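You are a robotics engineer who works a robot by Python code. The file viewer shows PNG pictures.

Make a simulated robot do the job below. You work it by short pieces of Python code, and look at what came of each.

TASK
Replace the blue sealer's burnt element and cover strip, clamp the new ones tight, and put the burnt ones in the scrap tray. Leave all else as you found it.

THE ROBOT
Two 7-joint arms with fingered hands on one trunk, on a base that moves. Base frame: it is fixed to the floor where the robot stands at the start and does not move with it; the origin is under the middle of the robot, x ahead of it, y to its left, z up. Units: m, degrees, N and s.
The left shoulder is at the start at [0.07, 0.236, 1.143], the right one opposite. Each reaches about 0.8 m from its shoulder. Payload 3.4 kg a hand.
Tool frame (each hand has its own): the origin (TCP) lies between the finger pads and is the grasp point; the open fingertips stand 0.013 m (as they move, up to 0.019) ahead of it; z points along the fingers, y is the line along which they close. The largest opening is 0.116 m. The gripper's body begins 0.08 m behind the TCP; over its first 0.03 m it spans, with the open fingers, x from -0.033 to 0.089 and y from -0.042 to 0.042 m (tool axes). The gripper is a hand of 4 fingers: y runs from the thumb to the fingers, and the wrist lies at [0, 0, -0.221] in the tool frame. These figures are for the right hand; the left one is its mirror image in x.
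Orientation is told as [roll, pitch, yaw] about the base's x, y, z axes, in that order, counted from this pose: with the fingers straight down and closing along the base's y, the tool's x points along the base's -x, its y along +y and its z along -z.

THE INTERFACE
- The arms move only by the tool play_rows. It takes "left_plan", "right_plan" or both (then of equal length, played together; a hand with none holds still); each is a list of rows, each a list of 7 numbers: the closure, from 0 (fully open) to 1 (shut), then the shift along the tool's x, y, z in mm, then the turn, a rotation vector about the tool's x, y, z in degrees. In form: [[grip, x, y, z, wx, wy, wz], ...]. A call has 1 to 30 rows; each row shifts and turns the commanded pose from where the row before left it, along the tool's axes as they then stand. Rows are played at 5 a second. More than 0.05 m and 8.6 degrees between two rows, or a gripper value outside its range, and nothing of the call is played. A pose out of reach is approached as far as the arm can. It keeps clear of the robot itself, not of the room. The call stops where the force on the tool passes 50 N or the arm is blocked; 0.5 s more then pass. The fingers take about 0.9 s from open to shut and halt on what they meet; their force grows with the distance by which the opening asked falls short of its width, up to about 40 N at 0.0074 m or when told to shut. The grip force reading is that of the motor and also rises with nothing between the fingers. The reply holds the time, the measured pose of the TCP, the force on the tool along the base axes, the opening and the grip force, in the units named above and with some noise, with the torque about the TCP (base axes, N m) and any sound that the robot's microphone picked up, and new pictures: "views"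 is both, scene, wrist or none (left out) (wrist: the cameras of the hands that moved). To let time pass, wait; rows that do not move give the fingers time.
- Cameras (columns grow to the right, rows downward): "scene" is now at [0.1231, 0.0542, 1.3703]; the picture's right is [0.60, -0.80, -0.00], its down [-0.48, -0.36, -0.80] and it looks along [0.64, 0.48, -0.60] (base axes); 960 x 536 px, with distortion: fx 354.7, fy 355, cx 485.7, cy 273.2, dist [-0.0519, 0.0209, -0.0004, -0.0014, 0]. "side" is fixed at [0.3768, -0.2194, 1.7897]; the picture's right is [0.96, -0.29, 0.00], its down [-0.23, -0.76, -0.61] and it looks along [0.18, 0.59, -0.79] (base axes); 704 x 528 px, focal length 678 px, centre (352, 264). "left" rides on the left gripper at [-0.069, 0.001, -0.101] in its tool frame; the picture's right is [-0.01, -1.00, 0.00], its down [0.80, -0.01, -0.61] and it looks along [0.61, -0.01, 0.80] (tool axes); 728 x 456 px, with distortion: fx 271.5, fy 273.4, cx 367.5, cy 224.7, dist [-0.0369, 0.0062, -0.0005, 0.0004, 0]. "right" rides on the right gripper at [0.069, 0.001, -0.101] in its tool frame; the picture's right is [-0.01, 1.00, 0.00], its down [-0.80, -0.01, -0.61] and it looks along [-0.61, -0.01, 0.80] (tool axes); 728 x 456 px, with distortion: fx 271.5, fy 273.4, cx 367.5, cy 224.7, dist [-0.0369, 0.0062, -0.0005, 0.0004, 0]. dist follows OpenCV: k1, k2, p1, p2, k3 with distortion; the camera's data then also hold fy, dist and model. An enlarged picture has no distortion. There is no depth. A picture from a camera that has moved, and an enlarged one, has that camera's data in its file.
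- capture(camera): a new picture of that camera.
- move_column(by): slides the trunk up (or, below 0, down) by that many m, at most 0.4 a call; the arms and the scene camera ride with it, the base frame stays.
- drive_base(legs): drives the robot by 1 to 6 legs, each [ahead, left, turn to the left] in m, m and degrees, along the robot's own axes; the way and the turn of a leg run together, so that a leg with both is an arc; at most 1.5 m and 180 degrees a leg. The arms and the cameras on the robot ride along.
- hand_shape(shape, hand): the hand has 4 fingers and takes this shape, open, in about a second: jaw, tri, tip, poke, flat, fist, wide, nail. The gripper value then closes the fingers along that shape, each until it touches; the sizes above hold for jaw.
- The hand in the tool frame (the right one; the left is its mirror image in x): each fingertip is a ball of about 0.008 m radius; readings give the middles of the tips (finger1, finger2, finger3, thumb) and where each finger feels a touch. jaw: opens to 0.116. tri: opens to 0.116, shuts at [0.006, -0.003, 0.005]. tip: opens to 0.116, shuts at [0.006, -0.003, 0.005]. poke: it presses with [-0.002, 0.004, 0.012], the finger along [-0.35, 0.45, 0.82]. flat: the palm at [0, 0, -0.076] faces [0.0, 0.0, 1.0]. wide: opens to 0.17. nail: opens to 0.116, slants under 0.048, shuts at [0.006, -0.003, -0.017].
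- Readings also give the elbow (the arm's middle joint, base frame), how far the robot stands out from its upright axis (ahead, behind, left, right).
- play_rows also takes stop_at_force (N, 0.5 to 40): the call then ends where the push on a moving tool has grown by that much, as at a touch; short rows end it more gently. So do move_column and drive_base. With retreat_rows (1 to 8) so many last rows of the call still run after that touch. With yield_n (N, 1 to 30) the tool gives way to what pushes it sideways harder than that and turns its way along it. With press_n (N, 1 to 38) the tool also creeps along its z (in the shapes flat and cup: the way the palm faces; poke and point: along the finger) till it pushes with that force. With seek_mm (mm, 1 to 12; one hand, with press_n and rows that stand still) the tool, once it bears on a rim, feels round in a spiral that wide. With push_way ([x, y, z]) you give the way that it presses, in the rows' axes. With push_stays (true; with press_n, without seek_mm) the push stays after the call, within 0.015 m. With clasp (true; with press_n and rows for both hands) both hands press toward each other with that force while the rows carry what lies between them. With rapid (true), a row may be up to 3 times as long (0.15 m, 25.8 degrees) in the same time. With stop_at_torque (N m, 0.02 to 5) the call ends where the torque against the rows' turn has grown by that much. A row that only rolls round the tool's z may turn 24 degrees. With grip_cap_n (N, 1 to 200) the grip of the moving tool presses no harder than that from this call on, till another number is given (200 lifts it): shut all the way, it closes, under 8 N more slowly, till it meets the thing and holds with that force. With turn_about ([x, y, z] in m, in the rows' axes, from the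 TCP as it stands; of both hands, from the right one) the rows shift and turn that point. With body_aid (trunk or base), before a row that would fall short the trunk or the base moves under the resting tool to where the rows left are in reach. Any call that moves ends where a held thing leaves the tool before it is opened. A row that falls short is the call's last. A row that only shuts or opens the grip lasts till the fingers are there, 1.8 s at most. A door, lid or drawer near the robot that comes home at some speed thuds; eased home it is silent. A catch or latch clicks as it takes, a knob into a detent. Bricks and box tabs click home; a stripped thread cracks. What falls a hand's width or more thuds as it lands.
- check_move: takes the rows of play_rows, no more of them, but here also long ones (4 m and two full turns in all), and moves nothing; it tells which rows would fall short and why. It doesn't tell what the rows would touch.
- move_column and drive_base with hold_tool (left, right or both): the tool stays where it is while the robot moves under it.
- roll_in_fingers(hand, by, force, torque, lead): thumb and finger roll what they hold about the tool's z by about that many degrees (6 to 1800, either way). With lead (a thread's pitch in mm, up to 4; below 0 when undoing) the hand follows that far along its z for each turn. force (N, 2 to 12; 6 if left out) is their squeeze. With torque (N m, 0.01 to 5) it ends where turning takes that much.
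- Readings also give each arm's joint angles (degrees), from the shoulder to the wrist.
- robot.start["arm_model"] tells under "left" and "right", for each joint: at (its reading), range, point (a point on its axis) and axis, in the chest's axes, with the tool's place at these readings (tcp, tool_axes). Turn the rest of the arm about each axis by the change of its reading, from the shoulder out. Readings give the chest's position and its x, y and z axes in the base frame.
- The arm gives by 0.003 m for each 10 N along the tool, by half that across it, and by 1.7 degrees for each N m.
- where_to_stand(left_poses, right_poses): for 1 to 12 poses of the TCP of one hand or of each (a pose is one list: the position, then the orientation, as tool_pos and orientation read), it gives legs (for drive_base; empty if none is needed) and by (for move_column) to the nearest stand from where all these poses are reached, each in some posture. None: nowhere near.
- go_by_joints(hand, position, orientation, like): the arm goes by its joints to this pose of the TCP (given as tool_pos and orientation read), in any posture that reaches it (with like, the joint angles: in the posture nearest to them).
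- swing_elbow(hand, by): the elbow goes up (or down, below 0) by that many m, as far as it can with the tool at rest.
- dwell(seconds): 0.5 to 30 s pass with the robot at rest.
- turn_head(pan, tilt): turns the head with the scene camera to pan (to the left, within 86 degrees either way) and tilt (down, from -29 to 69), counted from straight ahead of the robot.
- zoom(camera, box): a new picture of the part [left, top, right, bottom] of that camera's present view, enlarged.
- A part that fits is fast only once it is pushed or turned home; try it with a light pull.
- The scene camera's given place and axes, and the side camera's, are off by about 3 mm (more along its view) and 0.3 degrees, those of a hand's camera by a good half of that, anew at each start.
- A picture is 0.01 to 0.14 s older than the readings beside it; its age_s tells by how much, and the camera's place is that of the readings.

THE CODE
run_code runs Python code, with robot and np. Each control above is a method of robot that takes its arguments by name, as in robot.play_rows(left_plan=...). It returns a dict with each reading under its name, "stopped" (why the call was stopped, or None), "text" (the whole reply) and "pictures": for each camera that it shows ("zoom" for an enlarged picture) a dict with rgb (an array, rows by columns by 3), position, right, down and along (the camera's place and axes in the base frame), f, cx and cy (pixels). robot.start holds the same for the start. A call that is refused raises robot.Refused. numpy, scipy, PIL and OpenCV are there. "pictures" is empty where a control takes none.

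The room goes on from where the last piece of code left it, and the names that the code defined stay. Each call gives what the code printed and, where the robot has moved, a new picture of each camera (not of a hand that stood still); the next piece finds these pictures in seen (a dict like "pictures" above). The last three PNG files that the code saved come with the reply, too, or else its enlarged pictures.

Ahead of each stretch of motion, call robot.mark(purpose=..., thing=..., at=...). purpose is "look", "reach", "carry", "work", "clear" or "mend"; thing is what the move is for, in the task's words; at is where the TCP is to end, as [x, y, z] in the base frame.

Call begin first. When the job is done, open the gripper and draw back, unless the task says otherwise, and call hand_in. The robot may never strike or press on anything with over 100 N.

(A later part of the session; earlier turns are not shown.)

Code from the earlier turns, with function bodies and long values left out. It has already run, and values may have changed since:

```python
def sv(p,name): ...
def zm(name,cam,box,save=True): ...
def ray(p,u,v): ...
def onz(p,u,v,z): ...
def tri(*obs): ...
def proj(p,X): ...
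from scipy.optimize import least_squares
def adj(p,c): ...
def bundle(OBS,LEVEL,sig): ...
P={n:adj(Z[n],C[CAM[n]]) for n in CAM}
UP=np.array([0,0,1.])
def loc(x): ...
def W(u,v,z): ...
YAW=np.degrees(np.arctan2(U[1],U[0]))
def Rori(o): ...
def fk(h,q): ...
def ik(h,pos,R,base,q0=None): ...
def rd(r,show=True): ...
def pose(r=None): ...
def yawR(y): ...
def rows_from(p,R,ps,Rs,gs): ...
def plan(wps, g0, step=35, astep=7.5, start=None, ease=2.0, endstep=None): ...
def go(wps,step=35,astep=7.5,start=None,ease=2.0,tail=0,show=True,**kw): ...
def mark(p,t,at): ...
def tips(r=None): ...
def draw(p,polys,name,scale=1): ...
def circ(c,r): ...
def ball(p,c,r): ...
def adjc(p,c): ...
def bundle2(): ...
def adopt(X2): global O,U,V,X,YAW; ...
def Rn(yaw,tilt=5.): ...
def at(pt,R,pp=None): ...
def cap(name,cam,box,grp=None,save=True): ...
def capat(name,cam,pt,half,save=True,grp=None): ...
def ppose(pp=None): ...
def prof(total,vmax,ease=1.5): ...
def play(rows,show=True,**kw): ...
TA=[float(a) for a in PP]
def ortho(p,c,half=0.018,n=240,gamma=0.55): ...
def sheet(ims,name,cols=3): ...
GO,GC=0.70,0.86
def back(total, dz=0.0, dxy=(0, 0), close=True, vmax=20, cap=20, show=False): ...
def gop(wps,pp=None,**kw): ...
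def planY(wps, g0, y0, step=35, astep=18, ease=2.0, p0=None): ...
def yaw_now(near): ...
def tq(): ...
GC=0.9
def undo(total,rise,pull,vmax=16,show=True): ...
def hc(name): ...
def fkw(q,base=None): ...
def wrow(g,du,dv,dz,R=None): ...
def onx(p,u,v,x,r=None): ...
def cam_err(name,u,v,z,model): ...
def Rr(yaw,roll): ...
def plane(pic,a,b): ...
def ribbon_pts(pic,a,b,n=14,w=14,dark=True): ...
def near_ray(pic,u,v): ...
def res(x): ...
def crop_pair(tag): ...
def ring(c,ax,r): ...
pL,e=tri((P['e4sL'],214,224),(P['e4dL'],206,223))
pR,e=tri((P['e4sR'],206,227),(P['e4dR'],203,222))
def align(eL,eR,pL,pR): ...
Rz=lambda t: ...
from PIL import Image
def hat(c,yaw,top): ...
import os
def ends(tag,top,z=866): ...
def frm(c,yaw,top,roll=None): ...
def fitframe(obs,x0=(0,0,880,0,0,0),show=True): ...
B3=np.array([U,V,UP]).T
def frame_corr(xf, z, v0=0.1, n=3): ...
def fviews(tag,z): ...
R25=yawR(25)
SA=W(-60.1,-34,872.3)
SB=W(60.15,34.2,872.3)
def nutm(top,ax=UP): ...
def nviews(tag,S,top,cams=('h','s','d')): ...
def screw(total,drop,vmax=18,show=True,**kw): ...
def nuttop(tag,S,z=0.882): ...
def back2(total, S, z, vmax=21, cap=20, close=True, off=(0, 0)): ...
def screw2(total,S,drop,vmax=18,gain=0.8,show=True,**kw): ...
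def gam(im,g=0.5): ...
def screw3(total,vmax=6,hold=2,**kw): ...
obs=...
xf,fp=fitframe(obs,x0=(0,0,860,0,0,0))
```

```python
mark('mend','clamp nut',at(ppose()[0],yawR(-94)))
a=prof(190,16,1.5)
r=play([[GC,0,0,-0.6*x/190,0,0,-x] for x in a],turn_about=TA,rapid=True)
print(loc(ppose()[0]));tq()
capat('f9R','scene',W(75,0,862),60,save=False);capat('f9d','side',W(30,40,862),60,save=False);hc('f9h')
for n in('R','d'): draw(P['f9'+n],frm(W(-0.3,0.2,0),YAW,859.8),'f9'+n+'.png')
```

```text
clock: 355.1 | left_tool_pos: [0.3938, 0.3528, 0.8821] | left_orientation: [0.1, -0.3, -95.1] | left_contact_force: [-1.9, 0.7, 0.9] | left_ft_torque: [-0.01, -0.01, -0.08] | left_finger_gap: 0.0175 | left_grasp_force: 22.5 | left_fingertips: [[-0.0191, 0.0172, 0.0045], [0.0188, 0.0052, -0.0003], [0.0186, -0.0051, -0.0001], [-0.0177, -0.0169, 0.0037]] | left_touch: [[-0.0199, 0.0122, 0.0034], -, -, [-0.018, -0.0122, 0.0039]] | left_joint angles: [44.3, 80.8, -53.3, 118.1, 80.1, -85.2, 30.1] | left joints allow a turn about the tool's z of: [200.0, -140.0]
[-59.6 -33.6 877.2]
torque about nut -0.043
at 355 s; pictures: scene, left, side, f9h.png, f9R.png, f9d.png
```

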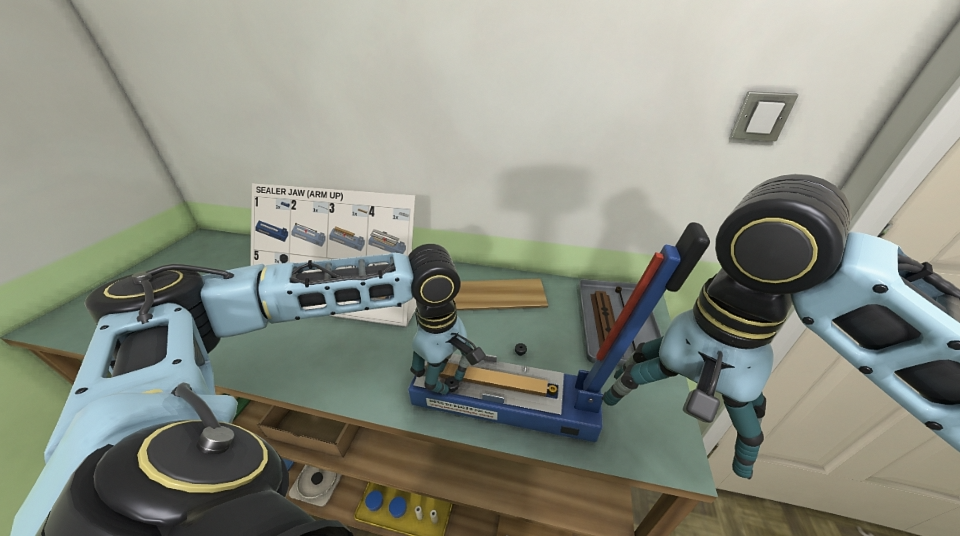

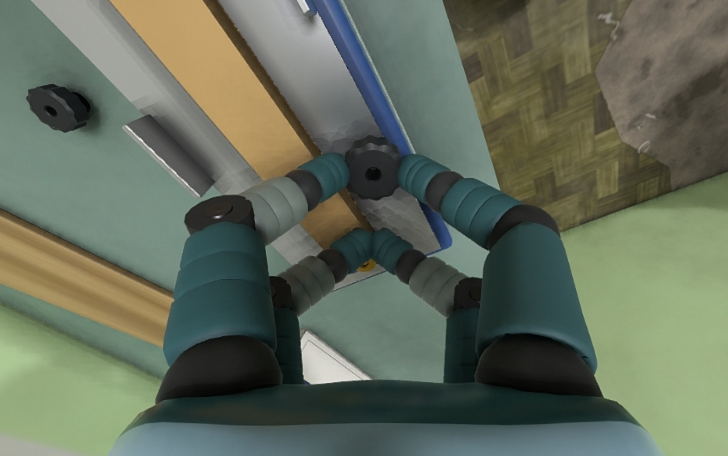

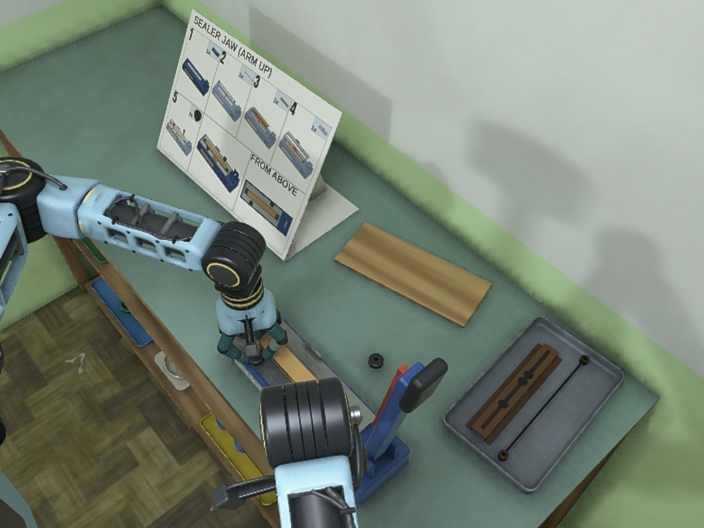

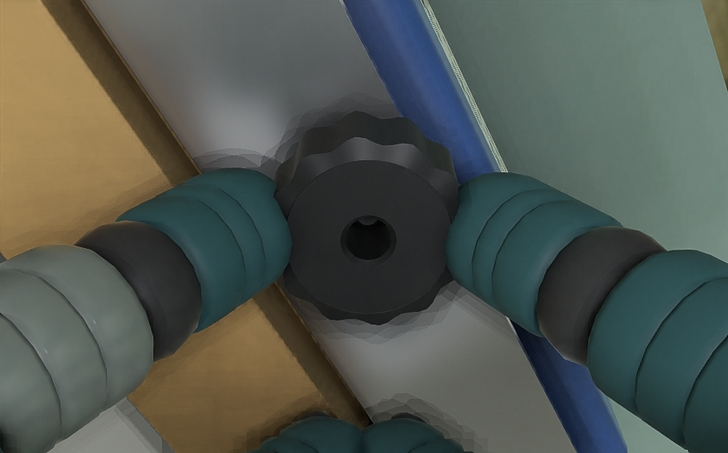

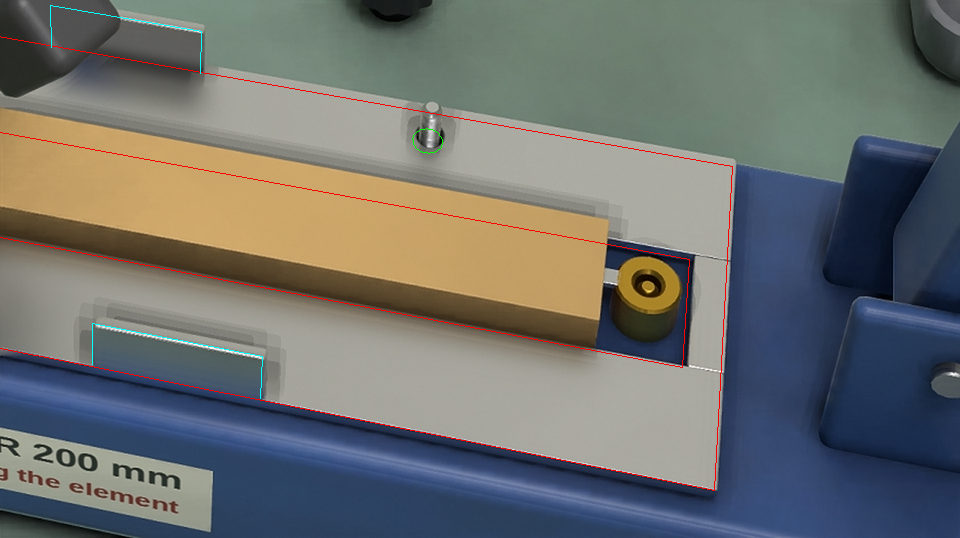

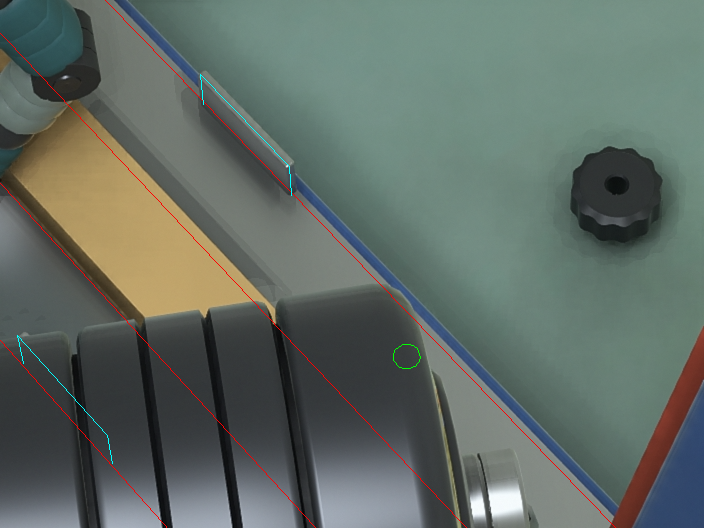

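```python
nB=onz(P['f9d'],617,185,0.8196);print(loc(nB))
pp_,R=ppose()
mark('clear','clamp nut',at(pp_+UP*0.03,R))
r=play([[GO,0,0,0,0,0,0]],show=False)
mark('reach','second clamp nut',at(nB-UP*0.004,R25))
pp_,R=ppose()
rows=planY([(pp_+UP*0.03,-88,GO),(W(30,112,905),10,GO),(nB+UP*0.045,25,GO),(nB+UP*0.012,25,GO)],GO,-95.1,step=30,astep=13)
r=play(rows+[[GO,0,0,0,0,0,0]],turn_about=TA,rapid=True)
pp_,R=ppose();print(loc(pp_))
hc('m1h');capat('m1s','scene',nB,35,save=False)
for n in('m1h','m1s'): draw(P[n],[(circ(nB,0.011),'red'),([nB],'red')]+[([t],'yellow') for t in tips()],n+'.png')
```

```text
[ 41.8 126.4 819.6]
clock: 359.8 | left_tool_pos: [0.5645, 0.2993, 0.8326] | left_orientation: [0.1, 0.3, 25.0] | left_contact_force: [-0.1, 0.3, -0.1] | left_ft_torque: [0.03, -0.01, -0.02] | left_finger_gap: 0.0349 | left_grasp_force: 0.1 | left_fingertips: [[-0.0187, 0.0264, 0.0038], [0.0192, 0.0258, 0.0041], [0.0188, -0.0252, 0.0055], [-0.0179, -0.0244, 0.0051]] | left_joint angles: [56.9, 38.4, -54.9, 69.2, 61.9, -92.4, 137.1] | left joints allow a turn about the tool's z of: [310.0, -40.0]
[ 42.9 128.1 827.5]
at 360 s; pictures: scene, left, side, m1h.png, m1s.png
```

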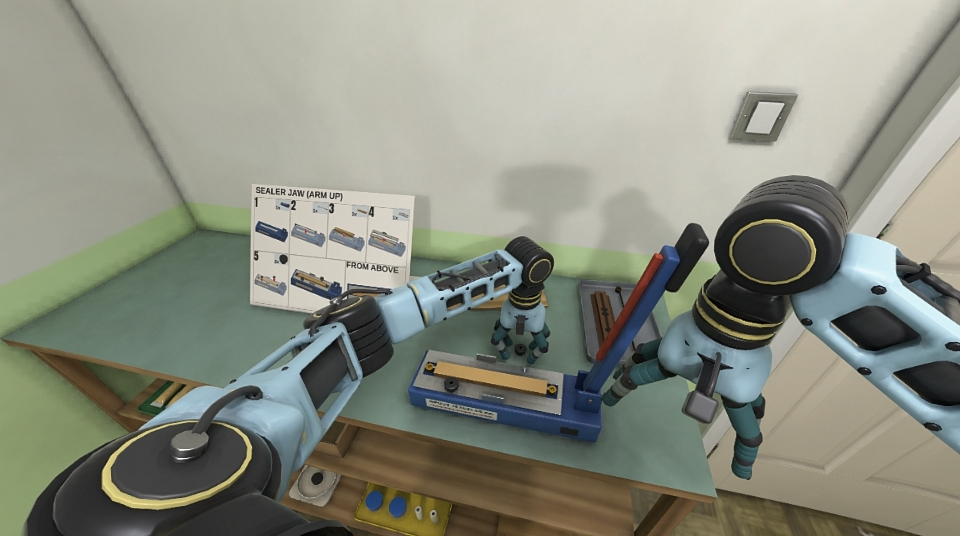

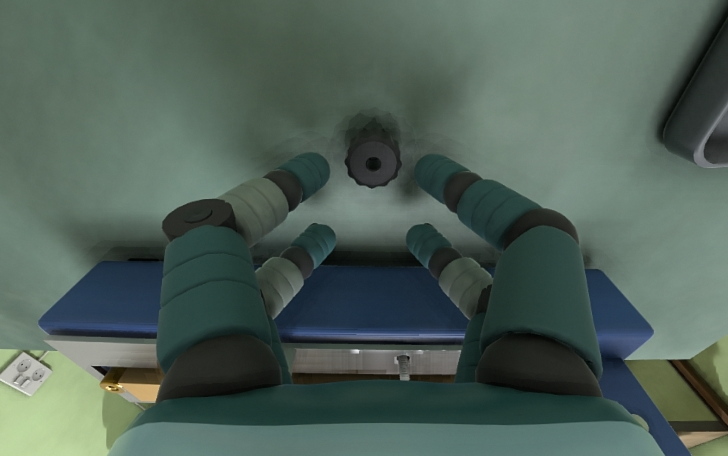

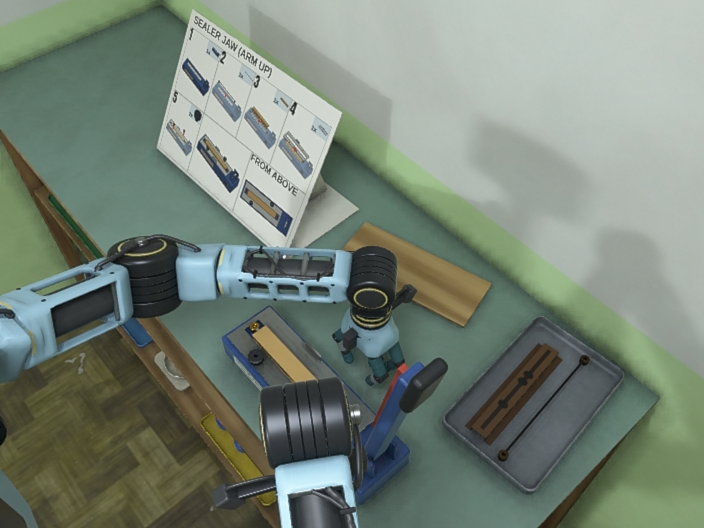

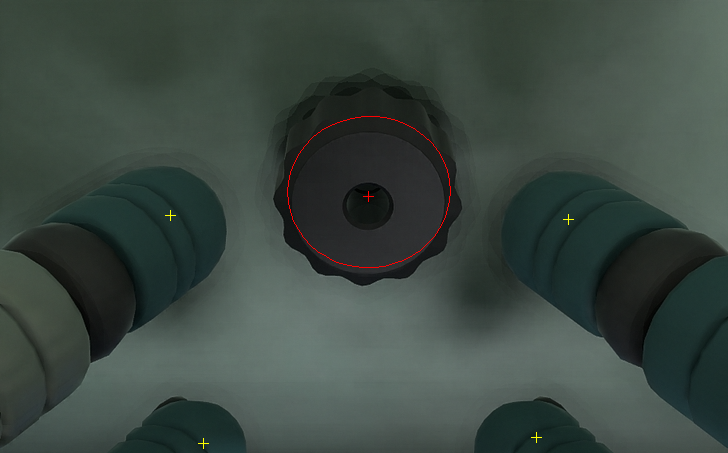

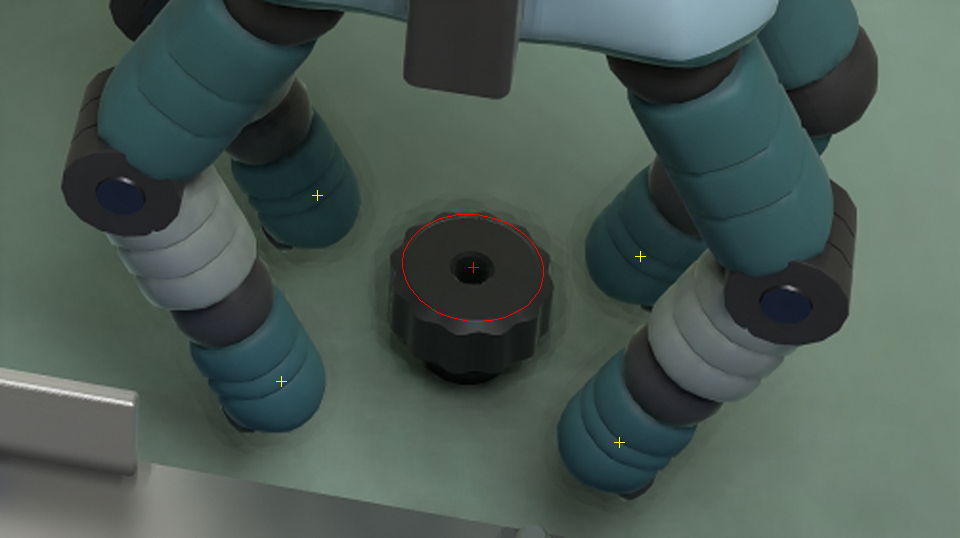

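```python
d=np.array([-0.8,-3.0,-13.3])
r=play([wrow(GO,d[0]*0.6,d[1]*0.6,d[2]*0.35),wrow(GO,d[0]*0.4,d[1]*0.4,d[2]*0.45),wrow(GO,0,0,d[2]*0.2),[GC,0,0,0,0,0,0]],grip_cap_n=16)
pg,Rg=ppose();print(loc(pg));hc('m2h')
ok=r['left_grasp_force']>8 and r['left_finger_gap']>0.015
if ok:
    mark('carry','second clamp nut',at(SB+UP*0.007,R25))
    r=gop([(pg+UP*0.086,R25,GC),(SB+UP*0.031,R25,GC),(SB+UP*0.0195,R25,GC)],step=26,tail=1)
    pp_,R=ppose();print(loc(pp_))
    nviews('m3',SB,np.r_[SB[:2],pp_[2]+0.0045])
```

```text
clock: 361.9 | left_tool_pos: [0.559, 0.2994, 0.8207] | left_orientation: [0.1, 0.3, 24.9] | left_contact_force: [0.1, -0.2, 0.9] | left_ft_torque: [0.0, -0.02, -0.01] | left_finger_gap: 0.0175 | left_grasp_force: 15.9 | left_fingertips: [[-0.0194, 0.0181, 0.0032], [0.019, 0.0059, 0.0005], [0.0196, -0.0049, 0.0001], [-0.018, -0.016, 0.0041]] | left_touch: [[-0.0184, 0.0131, 0.0041], -, -, [-0.0183, -0.0112, 0.0039]] | left_joint angles: [56.2, 38.9, -55.0, 70.3, 61.9, -92.0, 137.6] | left joints allow a turn about the tool's z of: [310.0, -40.0]
[ 40.6 123.1 815.6]
clock: 364.2 | left_tool_pos: [0.4859, 0.2445, 0.8961] | left_orientation: [0.1, -0.2, 24.9] | left_contact_force: [-0.1, 0.3, -0.3] | left_ft_torque: [0.03, 0.0, 0.01] | left_finger_gap: 0.0176 | left_grasp_force: 16.2 | left_fingertips: [[-0.0194, 0.0181, 0.0032], [0.0192, 0.0057, 0.0012], [0.0196, -0.0049, 0.0001], [-0.018, -0.016, 0.0041]] | left_touch: [[-0.0196, 0.0133, 0.0043], -, -, [-0.0182, -0.0107, 0.0038]] | left_joint angles: [53.7, 46.8, -51.0, 100.3, 67.3, -103.9, 157.0] | left joints allow a turn about the tool's z of: [330.0, -20.0]
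[ 60.4  33.9 891.2]
at 364 s; pictures: scene, left, side, m3h.png, m3s.png, m3d.png
```

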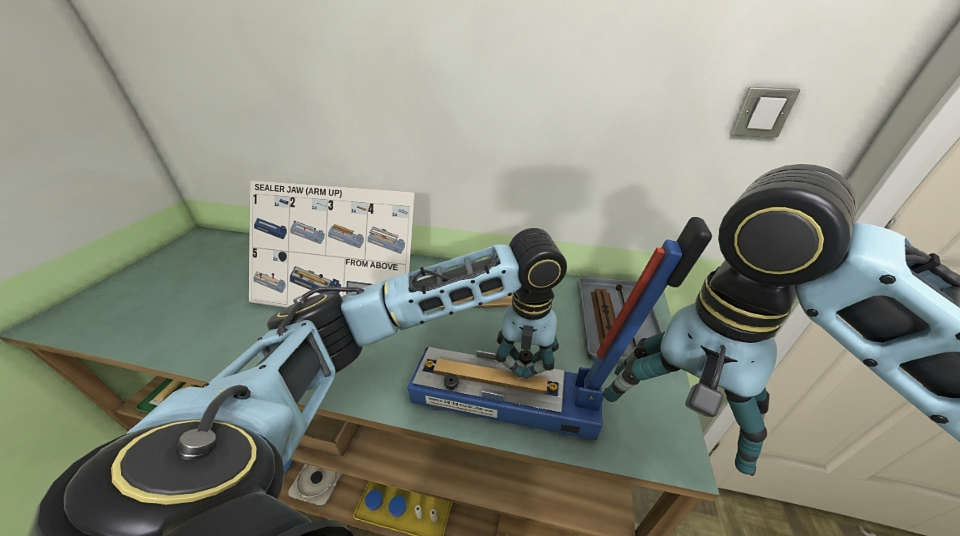

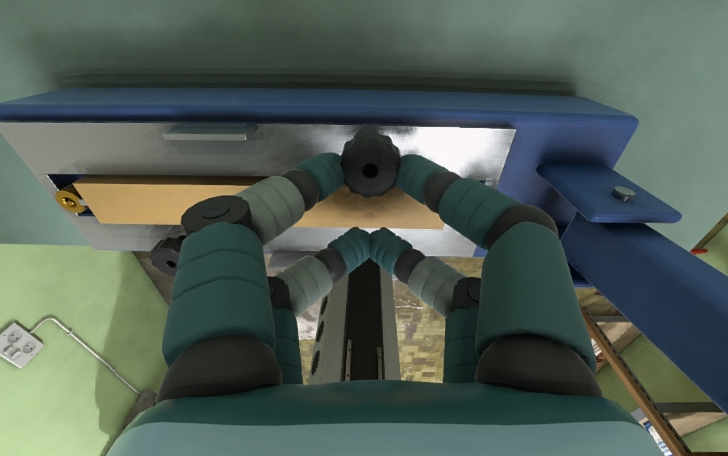

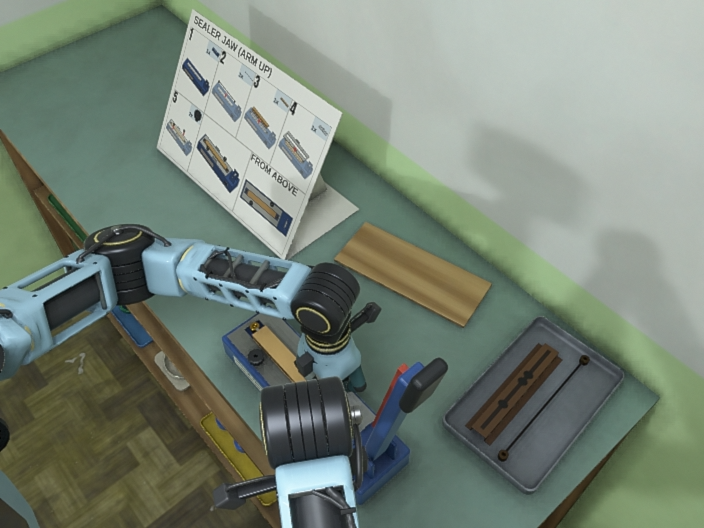

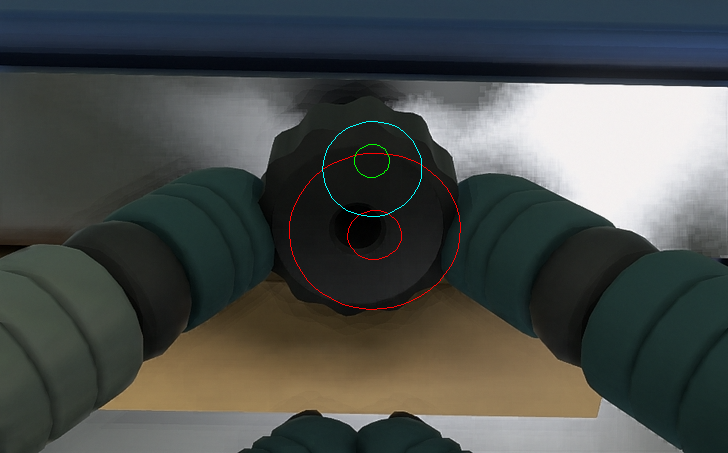

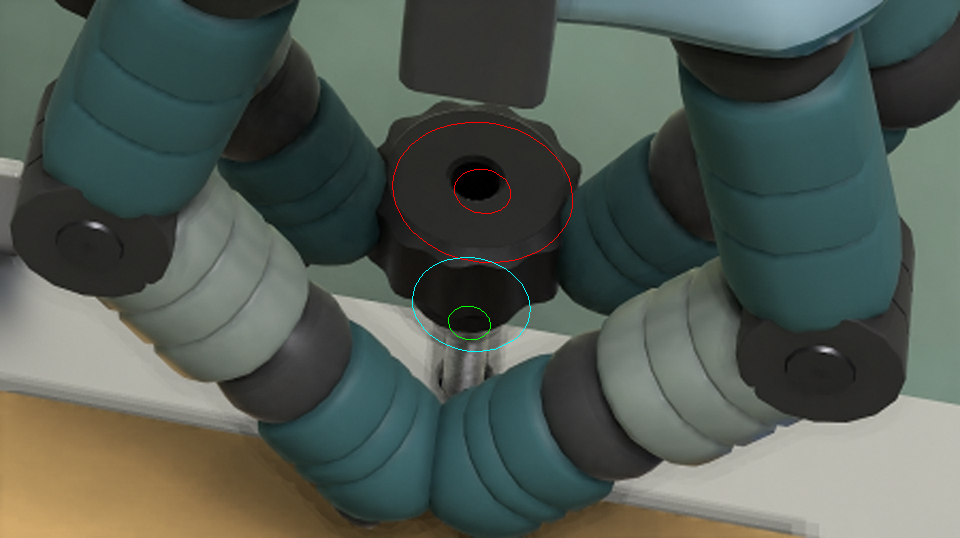

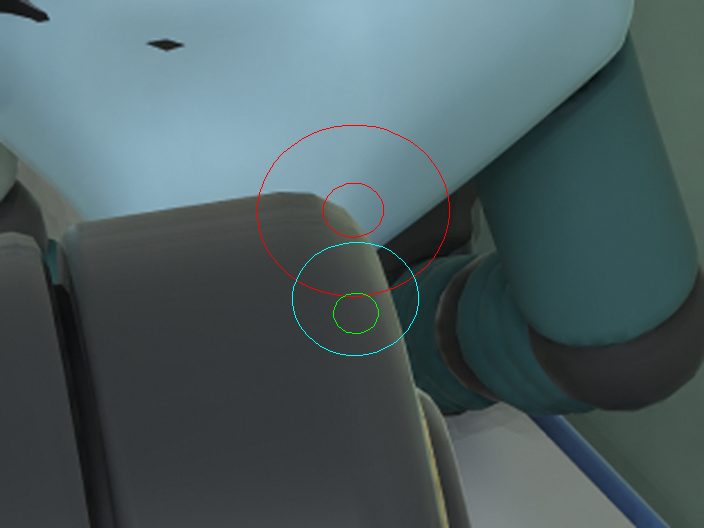

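```python
cov=[W(-101.2,13.4,869.3),W(103,13.4,869.3),W(103,-13.2,869.3),W(-101.2,-13.2,869.3),W(-101.2,13.4,869.3)]
ov=[(cov,'red'),([pL],'lime'),([pR],'lime')]
cap('m3a','left',[30,160,150,240],save=False);cap('m3b','left',[400,170,520,250],save=False)
capat('m3c','scene',W(100,0,868),20,save=False);capat('m3e','scene',W(-100,0,868),20,save=False);capat('m3r','right',SB+UP*0.012,30,save=False)
ims=[]
for n in('m3a','m3b','m3c','m3e'):
    draw(P[n],ov,'t.png');im=Image.open('t.png');ims.append(np.array(im.crop((0,0,728,480))))
os.remove('t.png');sheet(ims,'chk.png',2);Image.fromarray(P['m3r']['rgb']).save('m3r.png')
t=tri((P['m3s'],476.5,179),(P['m3h'],358,225));print(loc(t[0]),t[1])
```

```text
[ 58.6  35.7 895.9] [np.float64(0.6), np.float64(0.6)]
at 364 s; pictures: chk.png, m3r.png
```

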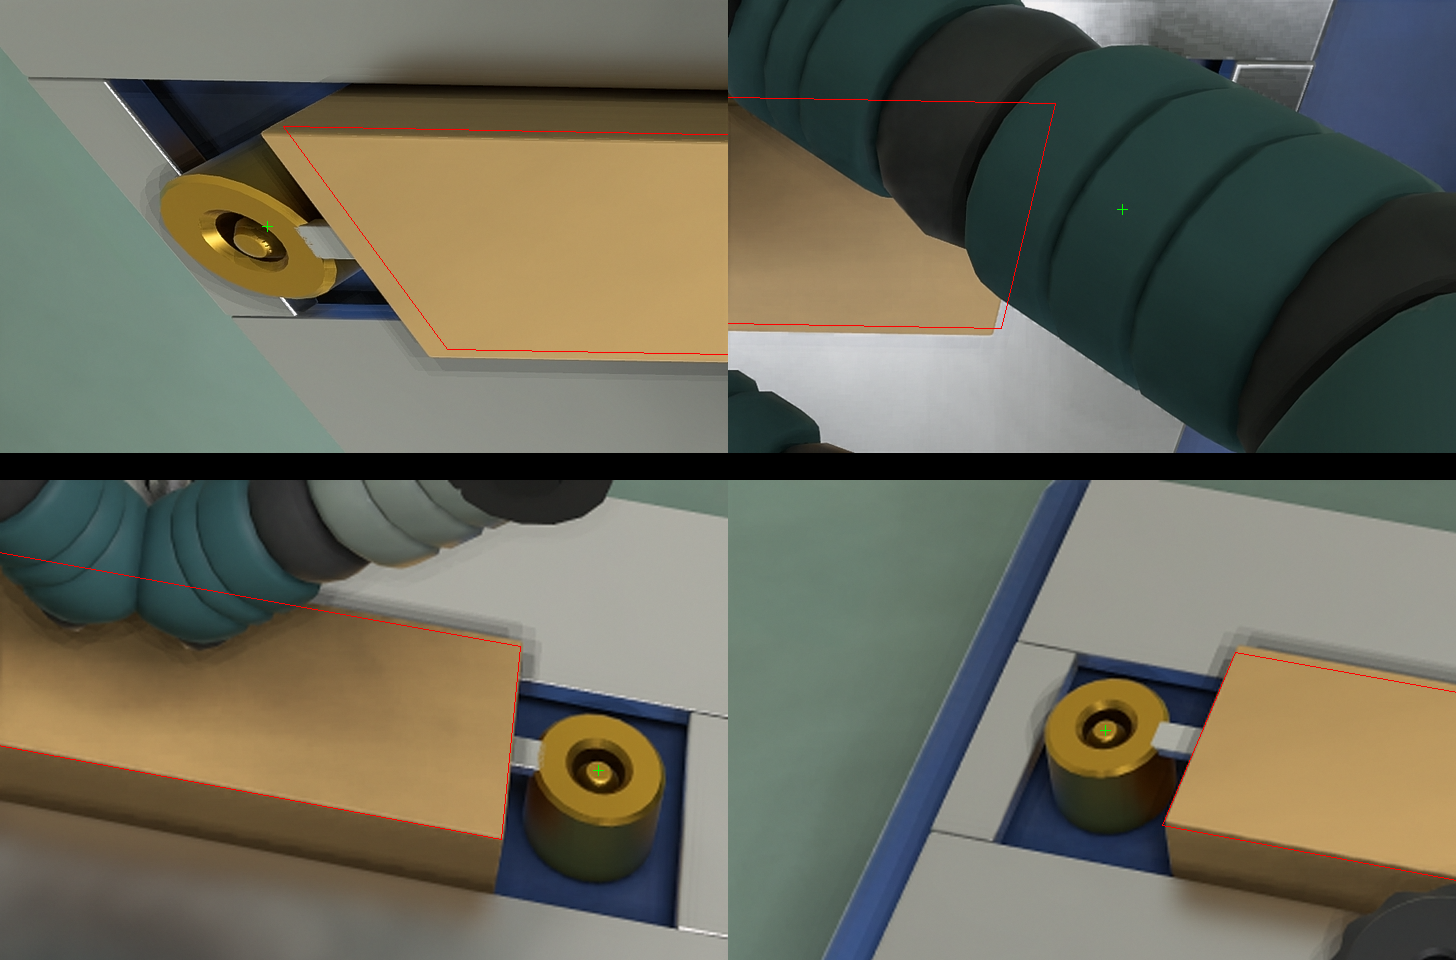

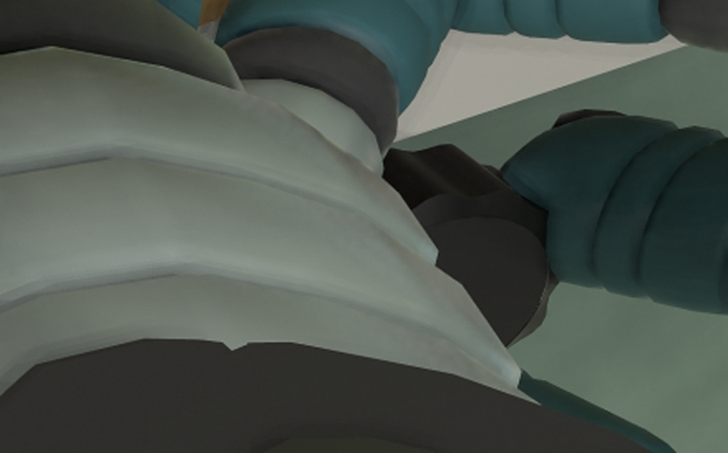

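```python
ob=[('m3a',(251,244),pL),('m3a',(262,133),W(-101.2,13.9,869.3)),('m3a',(431,357),W(-101.2,-12.9,869.3)),('m3b',(265,334),W(103,-13.1,869.3))]
s=least_squares(lambda d:np.concatenate([proj(P[n],x-d/1000)-np.array(uv) for n,uv,x in ob]),np.zeros(3));print(s.x@B3,np.round(s.fun,1))
ph=dict(P['m3h']);ph['position']=ph['position']+s.x/1000
t=tri((P['m3s'],476.5,179),(ph,358,225));print(loc(t[0]),t[1])
draw(P['m3s'],nutm(t[0])+[(circ(SB-UP*0.0003,0.0025),'lime'),(circ(SB-UP*0.012,0.0025),'lime')],'m3s.png')
```

```text
[ 1.061   0.6222 -1.1623] [ 0.3 -6.4  0.7  0.2 -0.6  0.8 -0.4  5.5]
[ 59.1  36.5 895. ] [np.float64(0.0), np.float64(0.0)]
at 364 s; pictures: m3s.png
```

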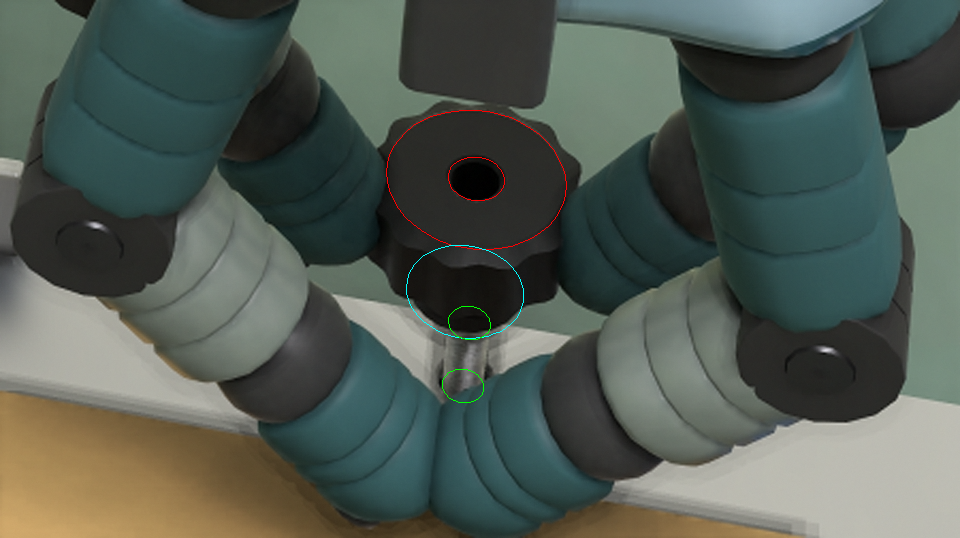

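```python
r=play([wrow(GC,0.8,-1.6,0),wrow(GC,0.2,-0.5,-0.7),wrow(GC,0,0,-1.8),wrow(GC,0,0,-2.5),wrow(GC,0,0,-2.5),wrow(GC,0,0,-2.5),wrow(GC,0,0,-1.8),wrow(GC,0,0,-1.2)],stop_at_force=3.5)
pp_,R=ppose();print(loc(pp_))
nviews('m4',SB,np.r_[SB[:2],0.8833],cams=('h','s'))
```

```text
STOPPED stopped in row 7 (left hand): the force on the tool changed by as much as was asked; the commanded pose now lies on the row's line, as far along as the tool got
clock: 366.0 | left_tool_pos: [0.487, 0.2427, 0.8921] | left_orientation: [0.2, -0.1, 24.9] | left_contact_force: [-1.2, 1.5, -0.1] | left_ft_torque: [0.05, 0.03, 0.0] | left_finger_gap: 0.0175 | left_grasp_force: 15.8 | left_fingertips: [[-0.0194, 0.0181, 0.0032], [0.0192, 0.0057, 0.0012], [0.0196, -0.0049, 0.0001], [-0.018, -0.016, 0.0041]] | left_touch: [[-0.0187, 0.0133, 0.0042], -, -, [-0.0179, -0.0111, 0.0044]] | left_joint angles: [53.3, 46.4, -51.2, 100.2, 66.8, -103.6, 157.2] | left joints allow a turn about the tool's z of: [330.0, -20.0] | stopped in row 7 (left hand): the force on the tool changed by as much as was asked; the commanded pose now lies on the row's line, as far along as the tool got
[ 62.5  34.1 887.1]
at 366 s; pictures: scene, left, side, m4h.png, m4s.png
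```

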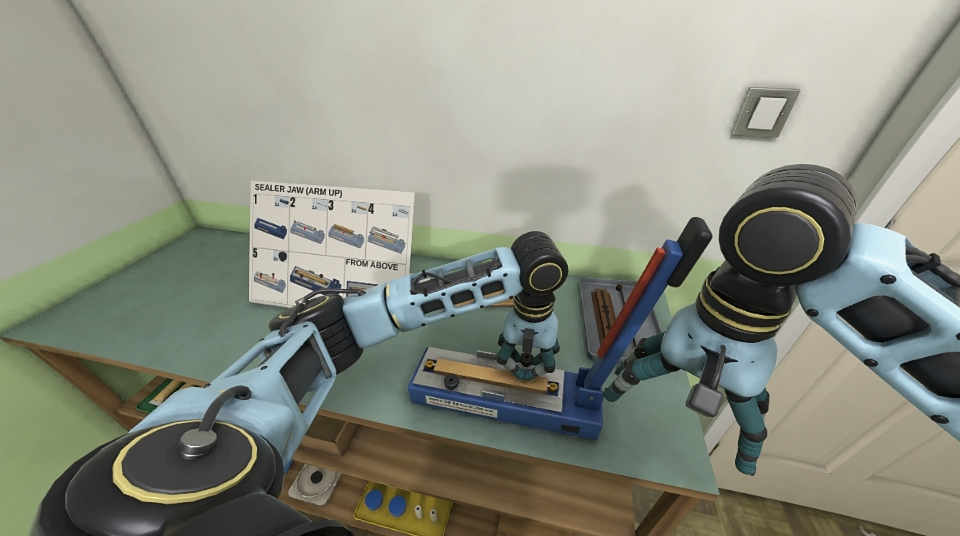

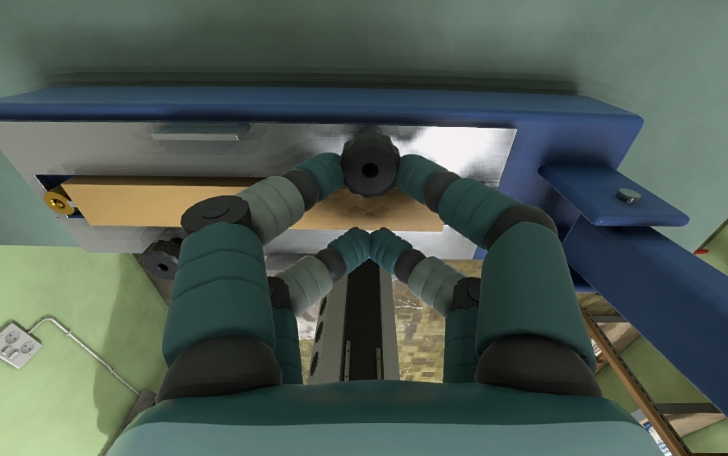

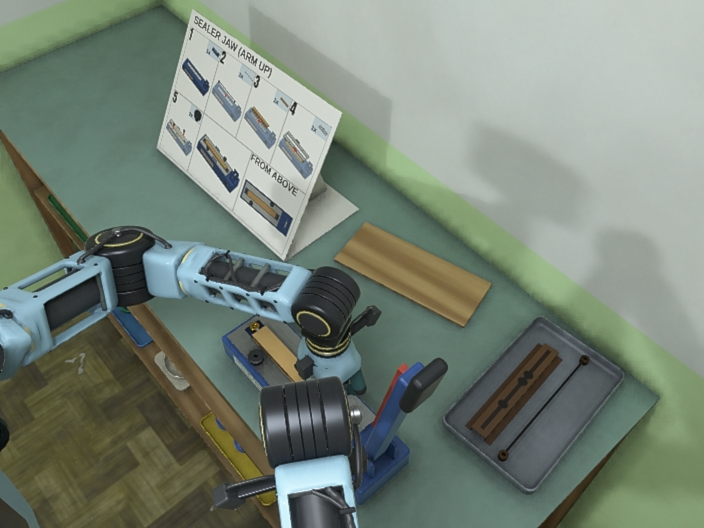

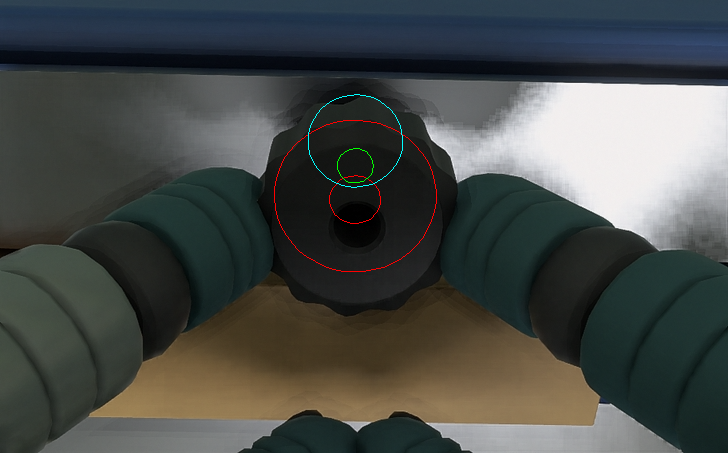

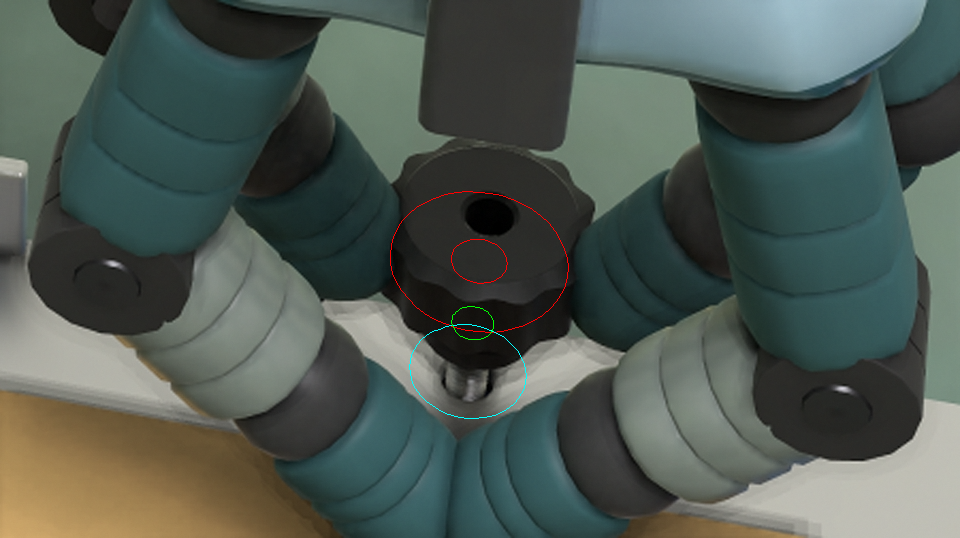

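```python
r=play([wrow(GC,-1.0,-0.3,0),wrow(GC,0,0,-1.2),wrow(GC,0,0,-2),wrow(GC,0,0,-2),wrow(GC,0,0,-1.5),wrow(GC,0,0,-1.2),wrow(GC,0,0,-0.8)],stop_at_force=4.5)
pp_,R=ppose();print(loc(pp_))
nviews('m5',SB,np.r_[SB[:2],0.8833],cams=('h','s'))
```

```text
clock: 367.7 | left_tool_pos: [0.4845, 0.2421, 0.8821] | left_orientation: [0.2, -0.1, 24.9] | left_contact_force: [-1.9, -0.3, -0.2] | left_ft_torque: [-0.02, 0.02, 0.05] | left_finger_gap: 0.0183 | left_grasp_force: 16.3 | left_fingertips: [[-0.0194, 0.0181, 0.0032], [0.0192, 0.0057, 0.0012], [0.0196, -0.0049, 0.0001], [-0.0189, -0.0164, 0.0037]] | left_touch: [[-0.0189, 0.0125, 0.0044], -, -, [-0.0193, -0.0109, 0.0042]] | left_joint angles: [52.3, 46.6, -51.4, 100.1, 66.3, -102.6, 156.9] | left joints allow a turn about the tool's z of: [330.0, -20.0]
[ 62.   31.6 877.1]
at 368 s; pictures: scene, left, side, m5h.png, m5s.png
```

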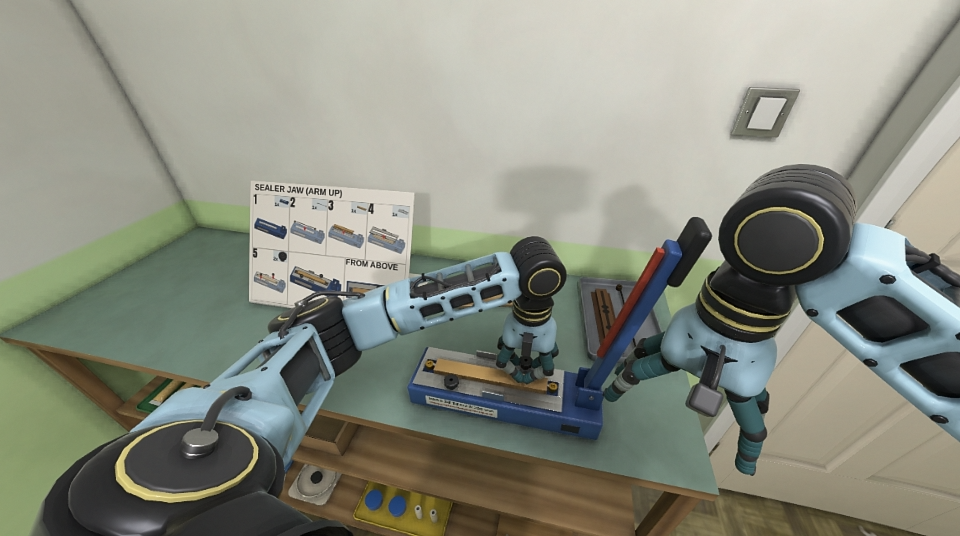

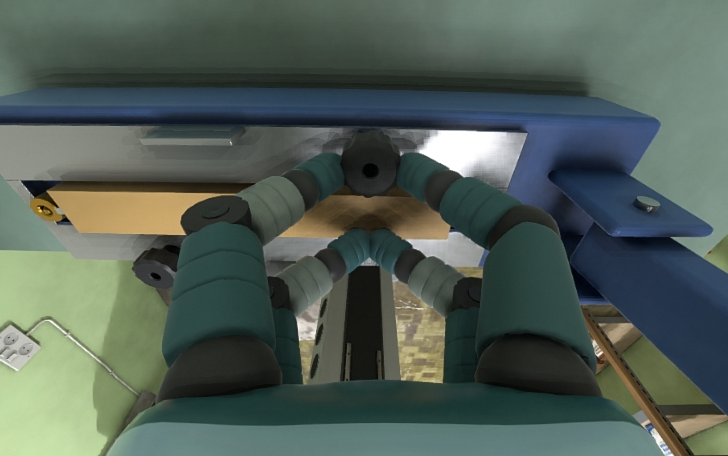

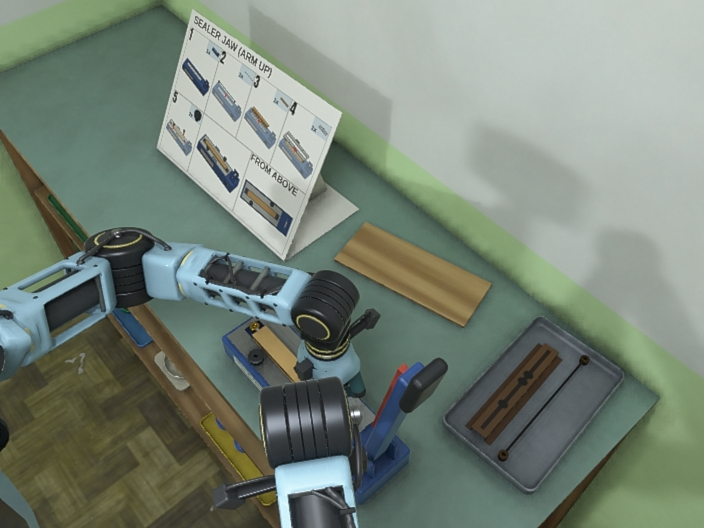

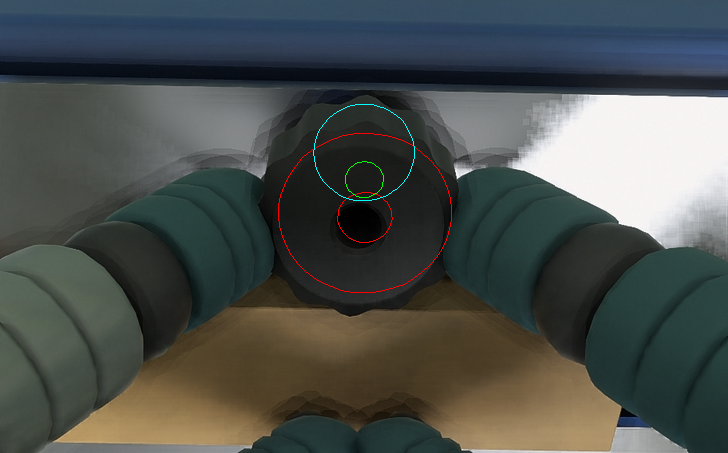

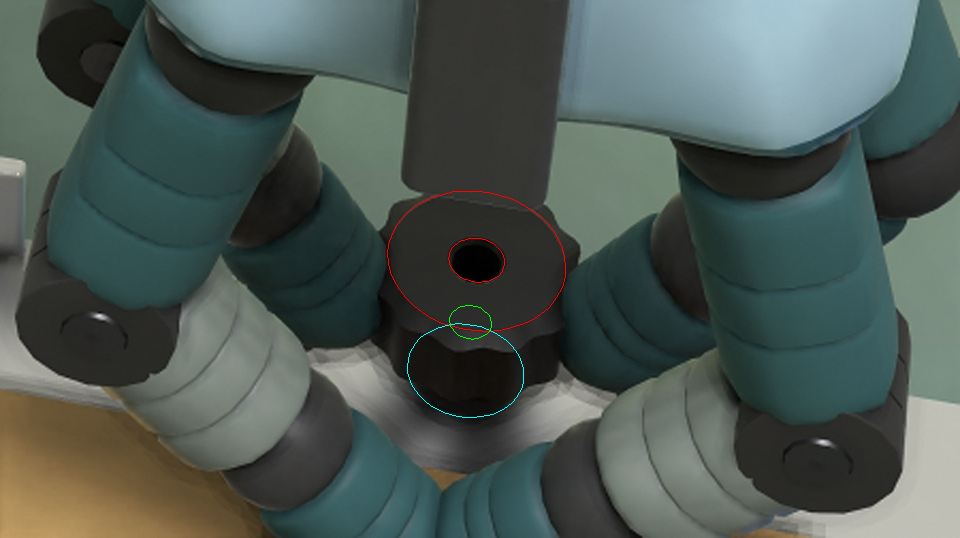

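```python
def nut_in_tool(n,u,v,ztool):
    p,R=pose();o,d=ray(P[n],u,v);o=R.T@(o-p);d=R.T@d;return o+d*(ztool-o[2])/d[2]
tb=nut_in_tool('m5h',360,224,0.0008);print(tb*1000)
TB=[float(np.clip(tb[0],-0.0205,-0.0175)),float(np.clip(tb[1],-0.0015,0.0015)),0.005]
mark('work','second clamp nut',at(ppose()[0],yawR(73)))
a=prof(312,16,1.5)
r=play([[GC,0,0,1.4*x/312,0,0,x] for x in a],turn_about=TB,rapid=True)
print(loc(ppose()[0]));tq()
nviews('m6',SB,np.r_[SB[:2],0.8826],cams=('h','s'))
```

```text
[-19.8217   2.3737   0.8   ]
clock: 372.5 | left_tool_pos: [0.4976, 0.2319, 0.8815] | left_orientation: [-0.2, -0.4, 72.9] | left_contact_force: [-1.1, -1.2, 3.4] | left_ft_torque: [0.03, -0.04, 0.02] | left_finger_gap: 0.0172 | left_grasp_force: 16.5 | left_fingertips: [[-0.019, 0.0168, 0.0037], [0.0192, 0.0057, 0.0012], [0.0196, -0.0049, 0.0001], [-0.0183, -0.017, 0.0044]] | left_touch: [[-0.0192, 0.0131, 0.004], -, -, [-0.0181, -0.0123, 0.0036]] | left_joint angles: [69.3, 48.9, -73.2, 96.4, 76.3, -92.4, -152.1] | left joints allow a turn about the tool's z of: [20.0, -330.0]
[ 62.6  32.9 876.6]
torque about nut 0.007
at 372 s; pictures: scene, left, side, m6h.png, m6s.png
```

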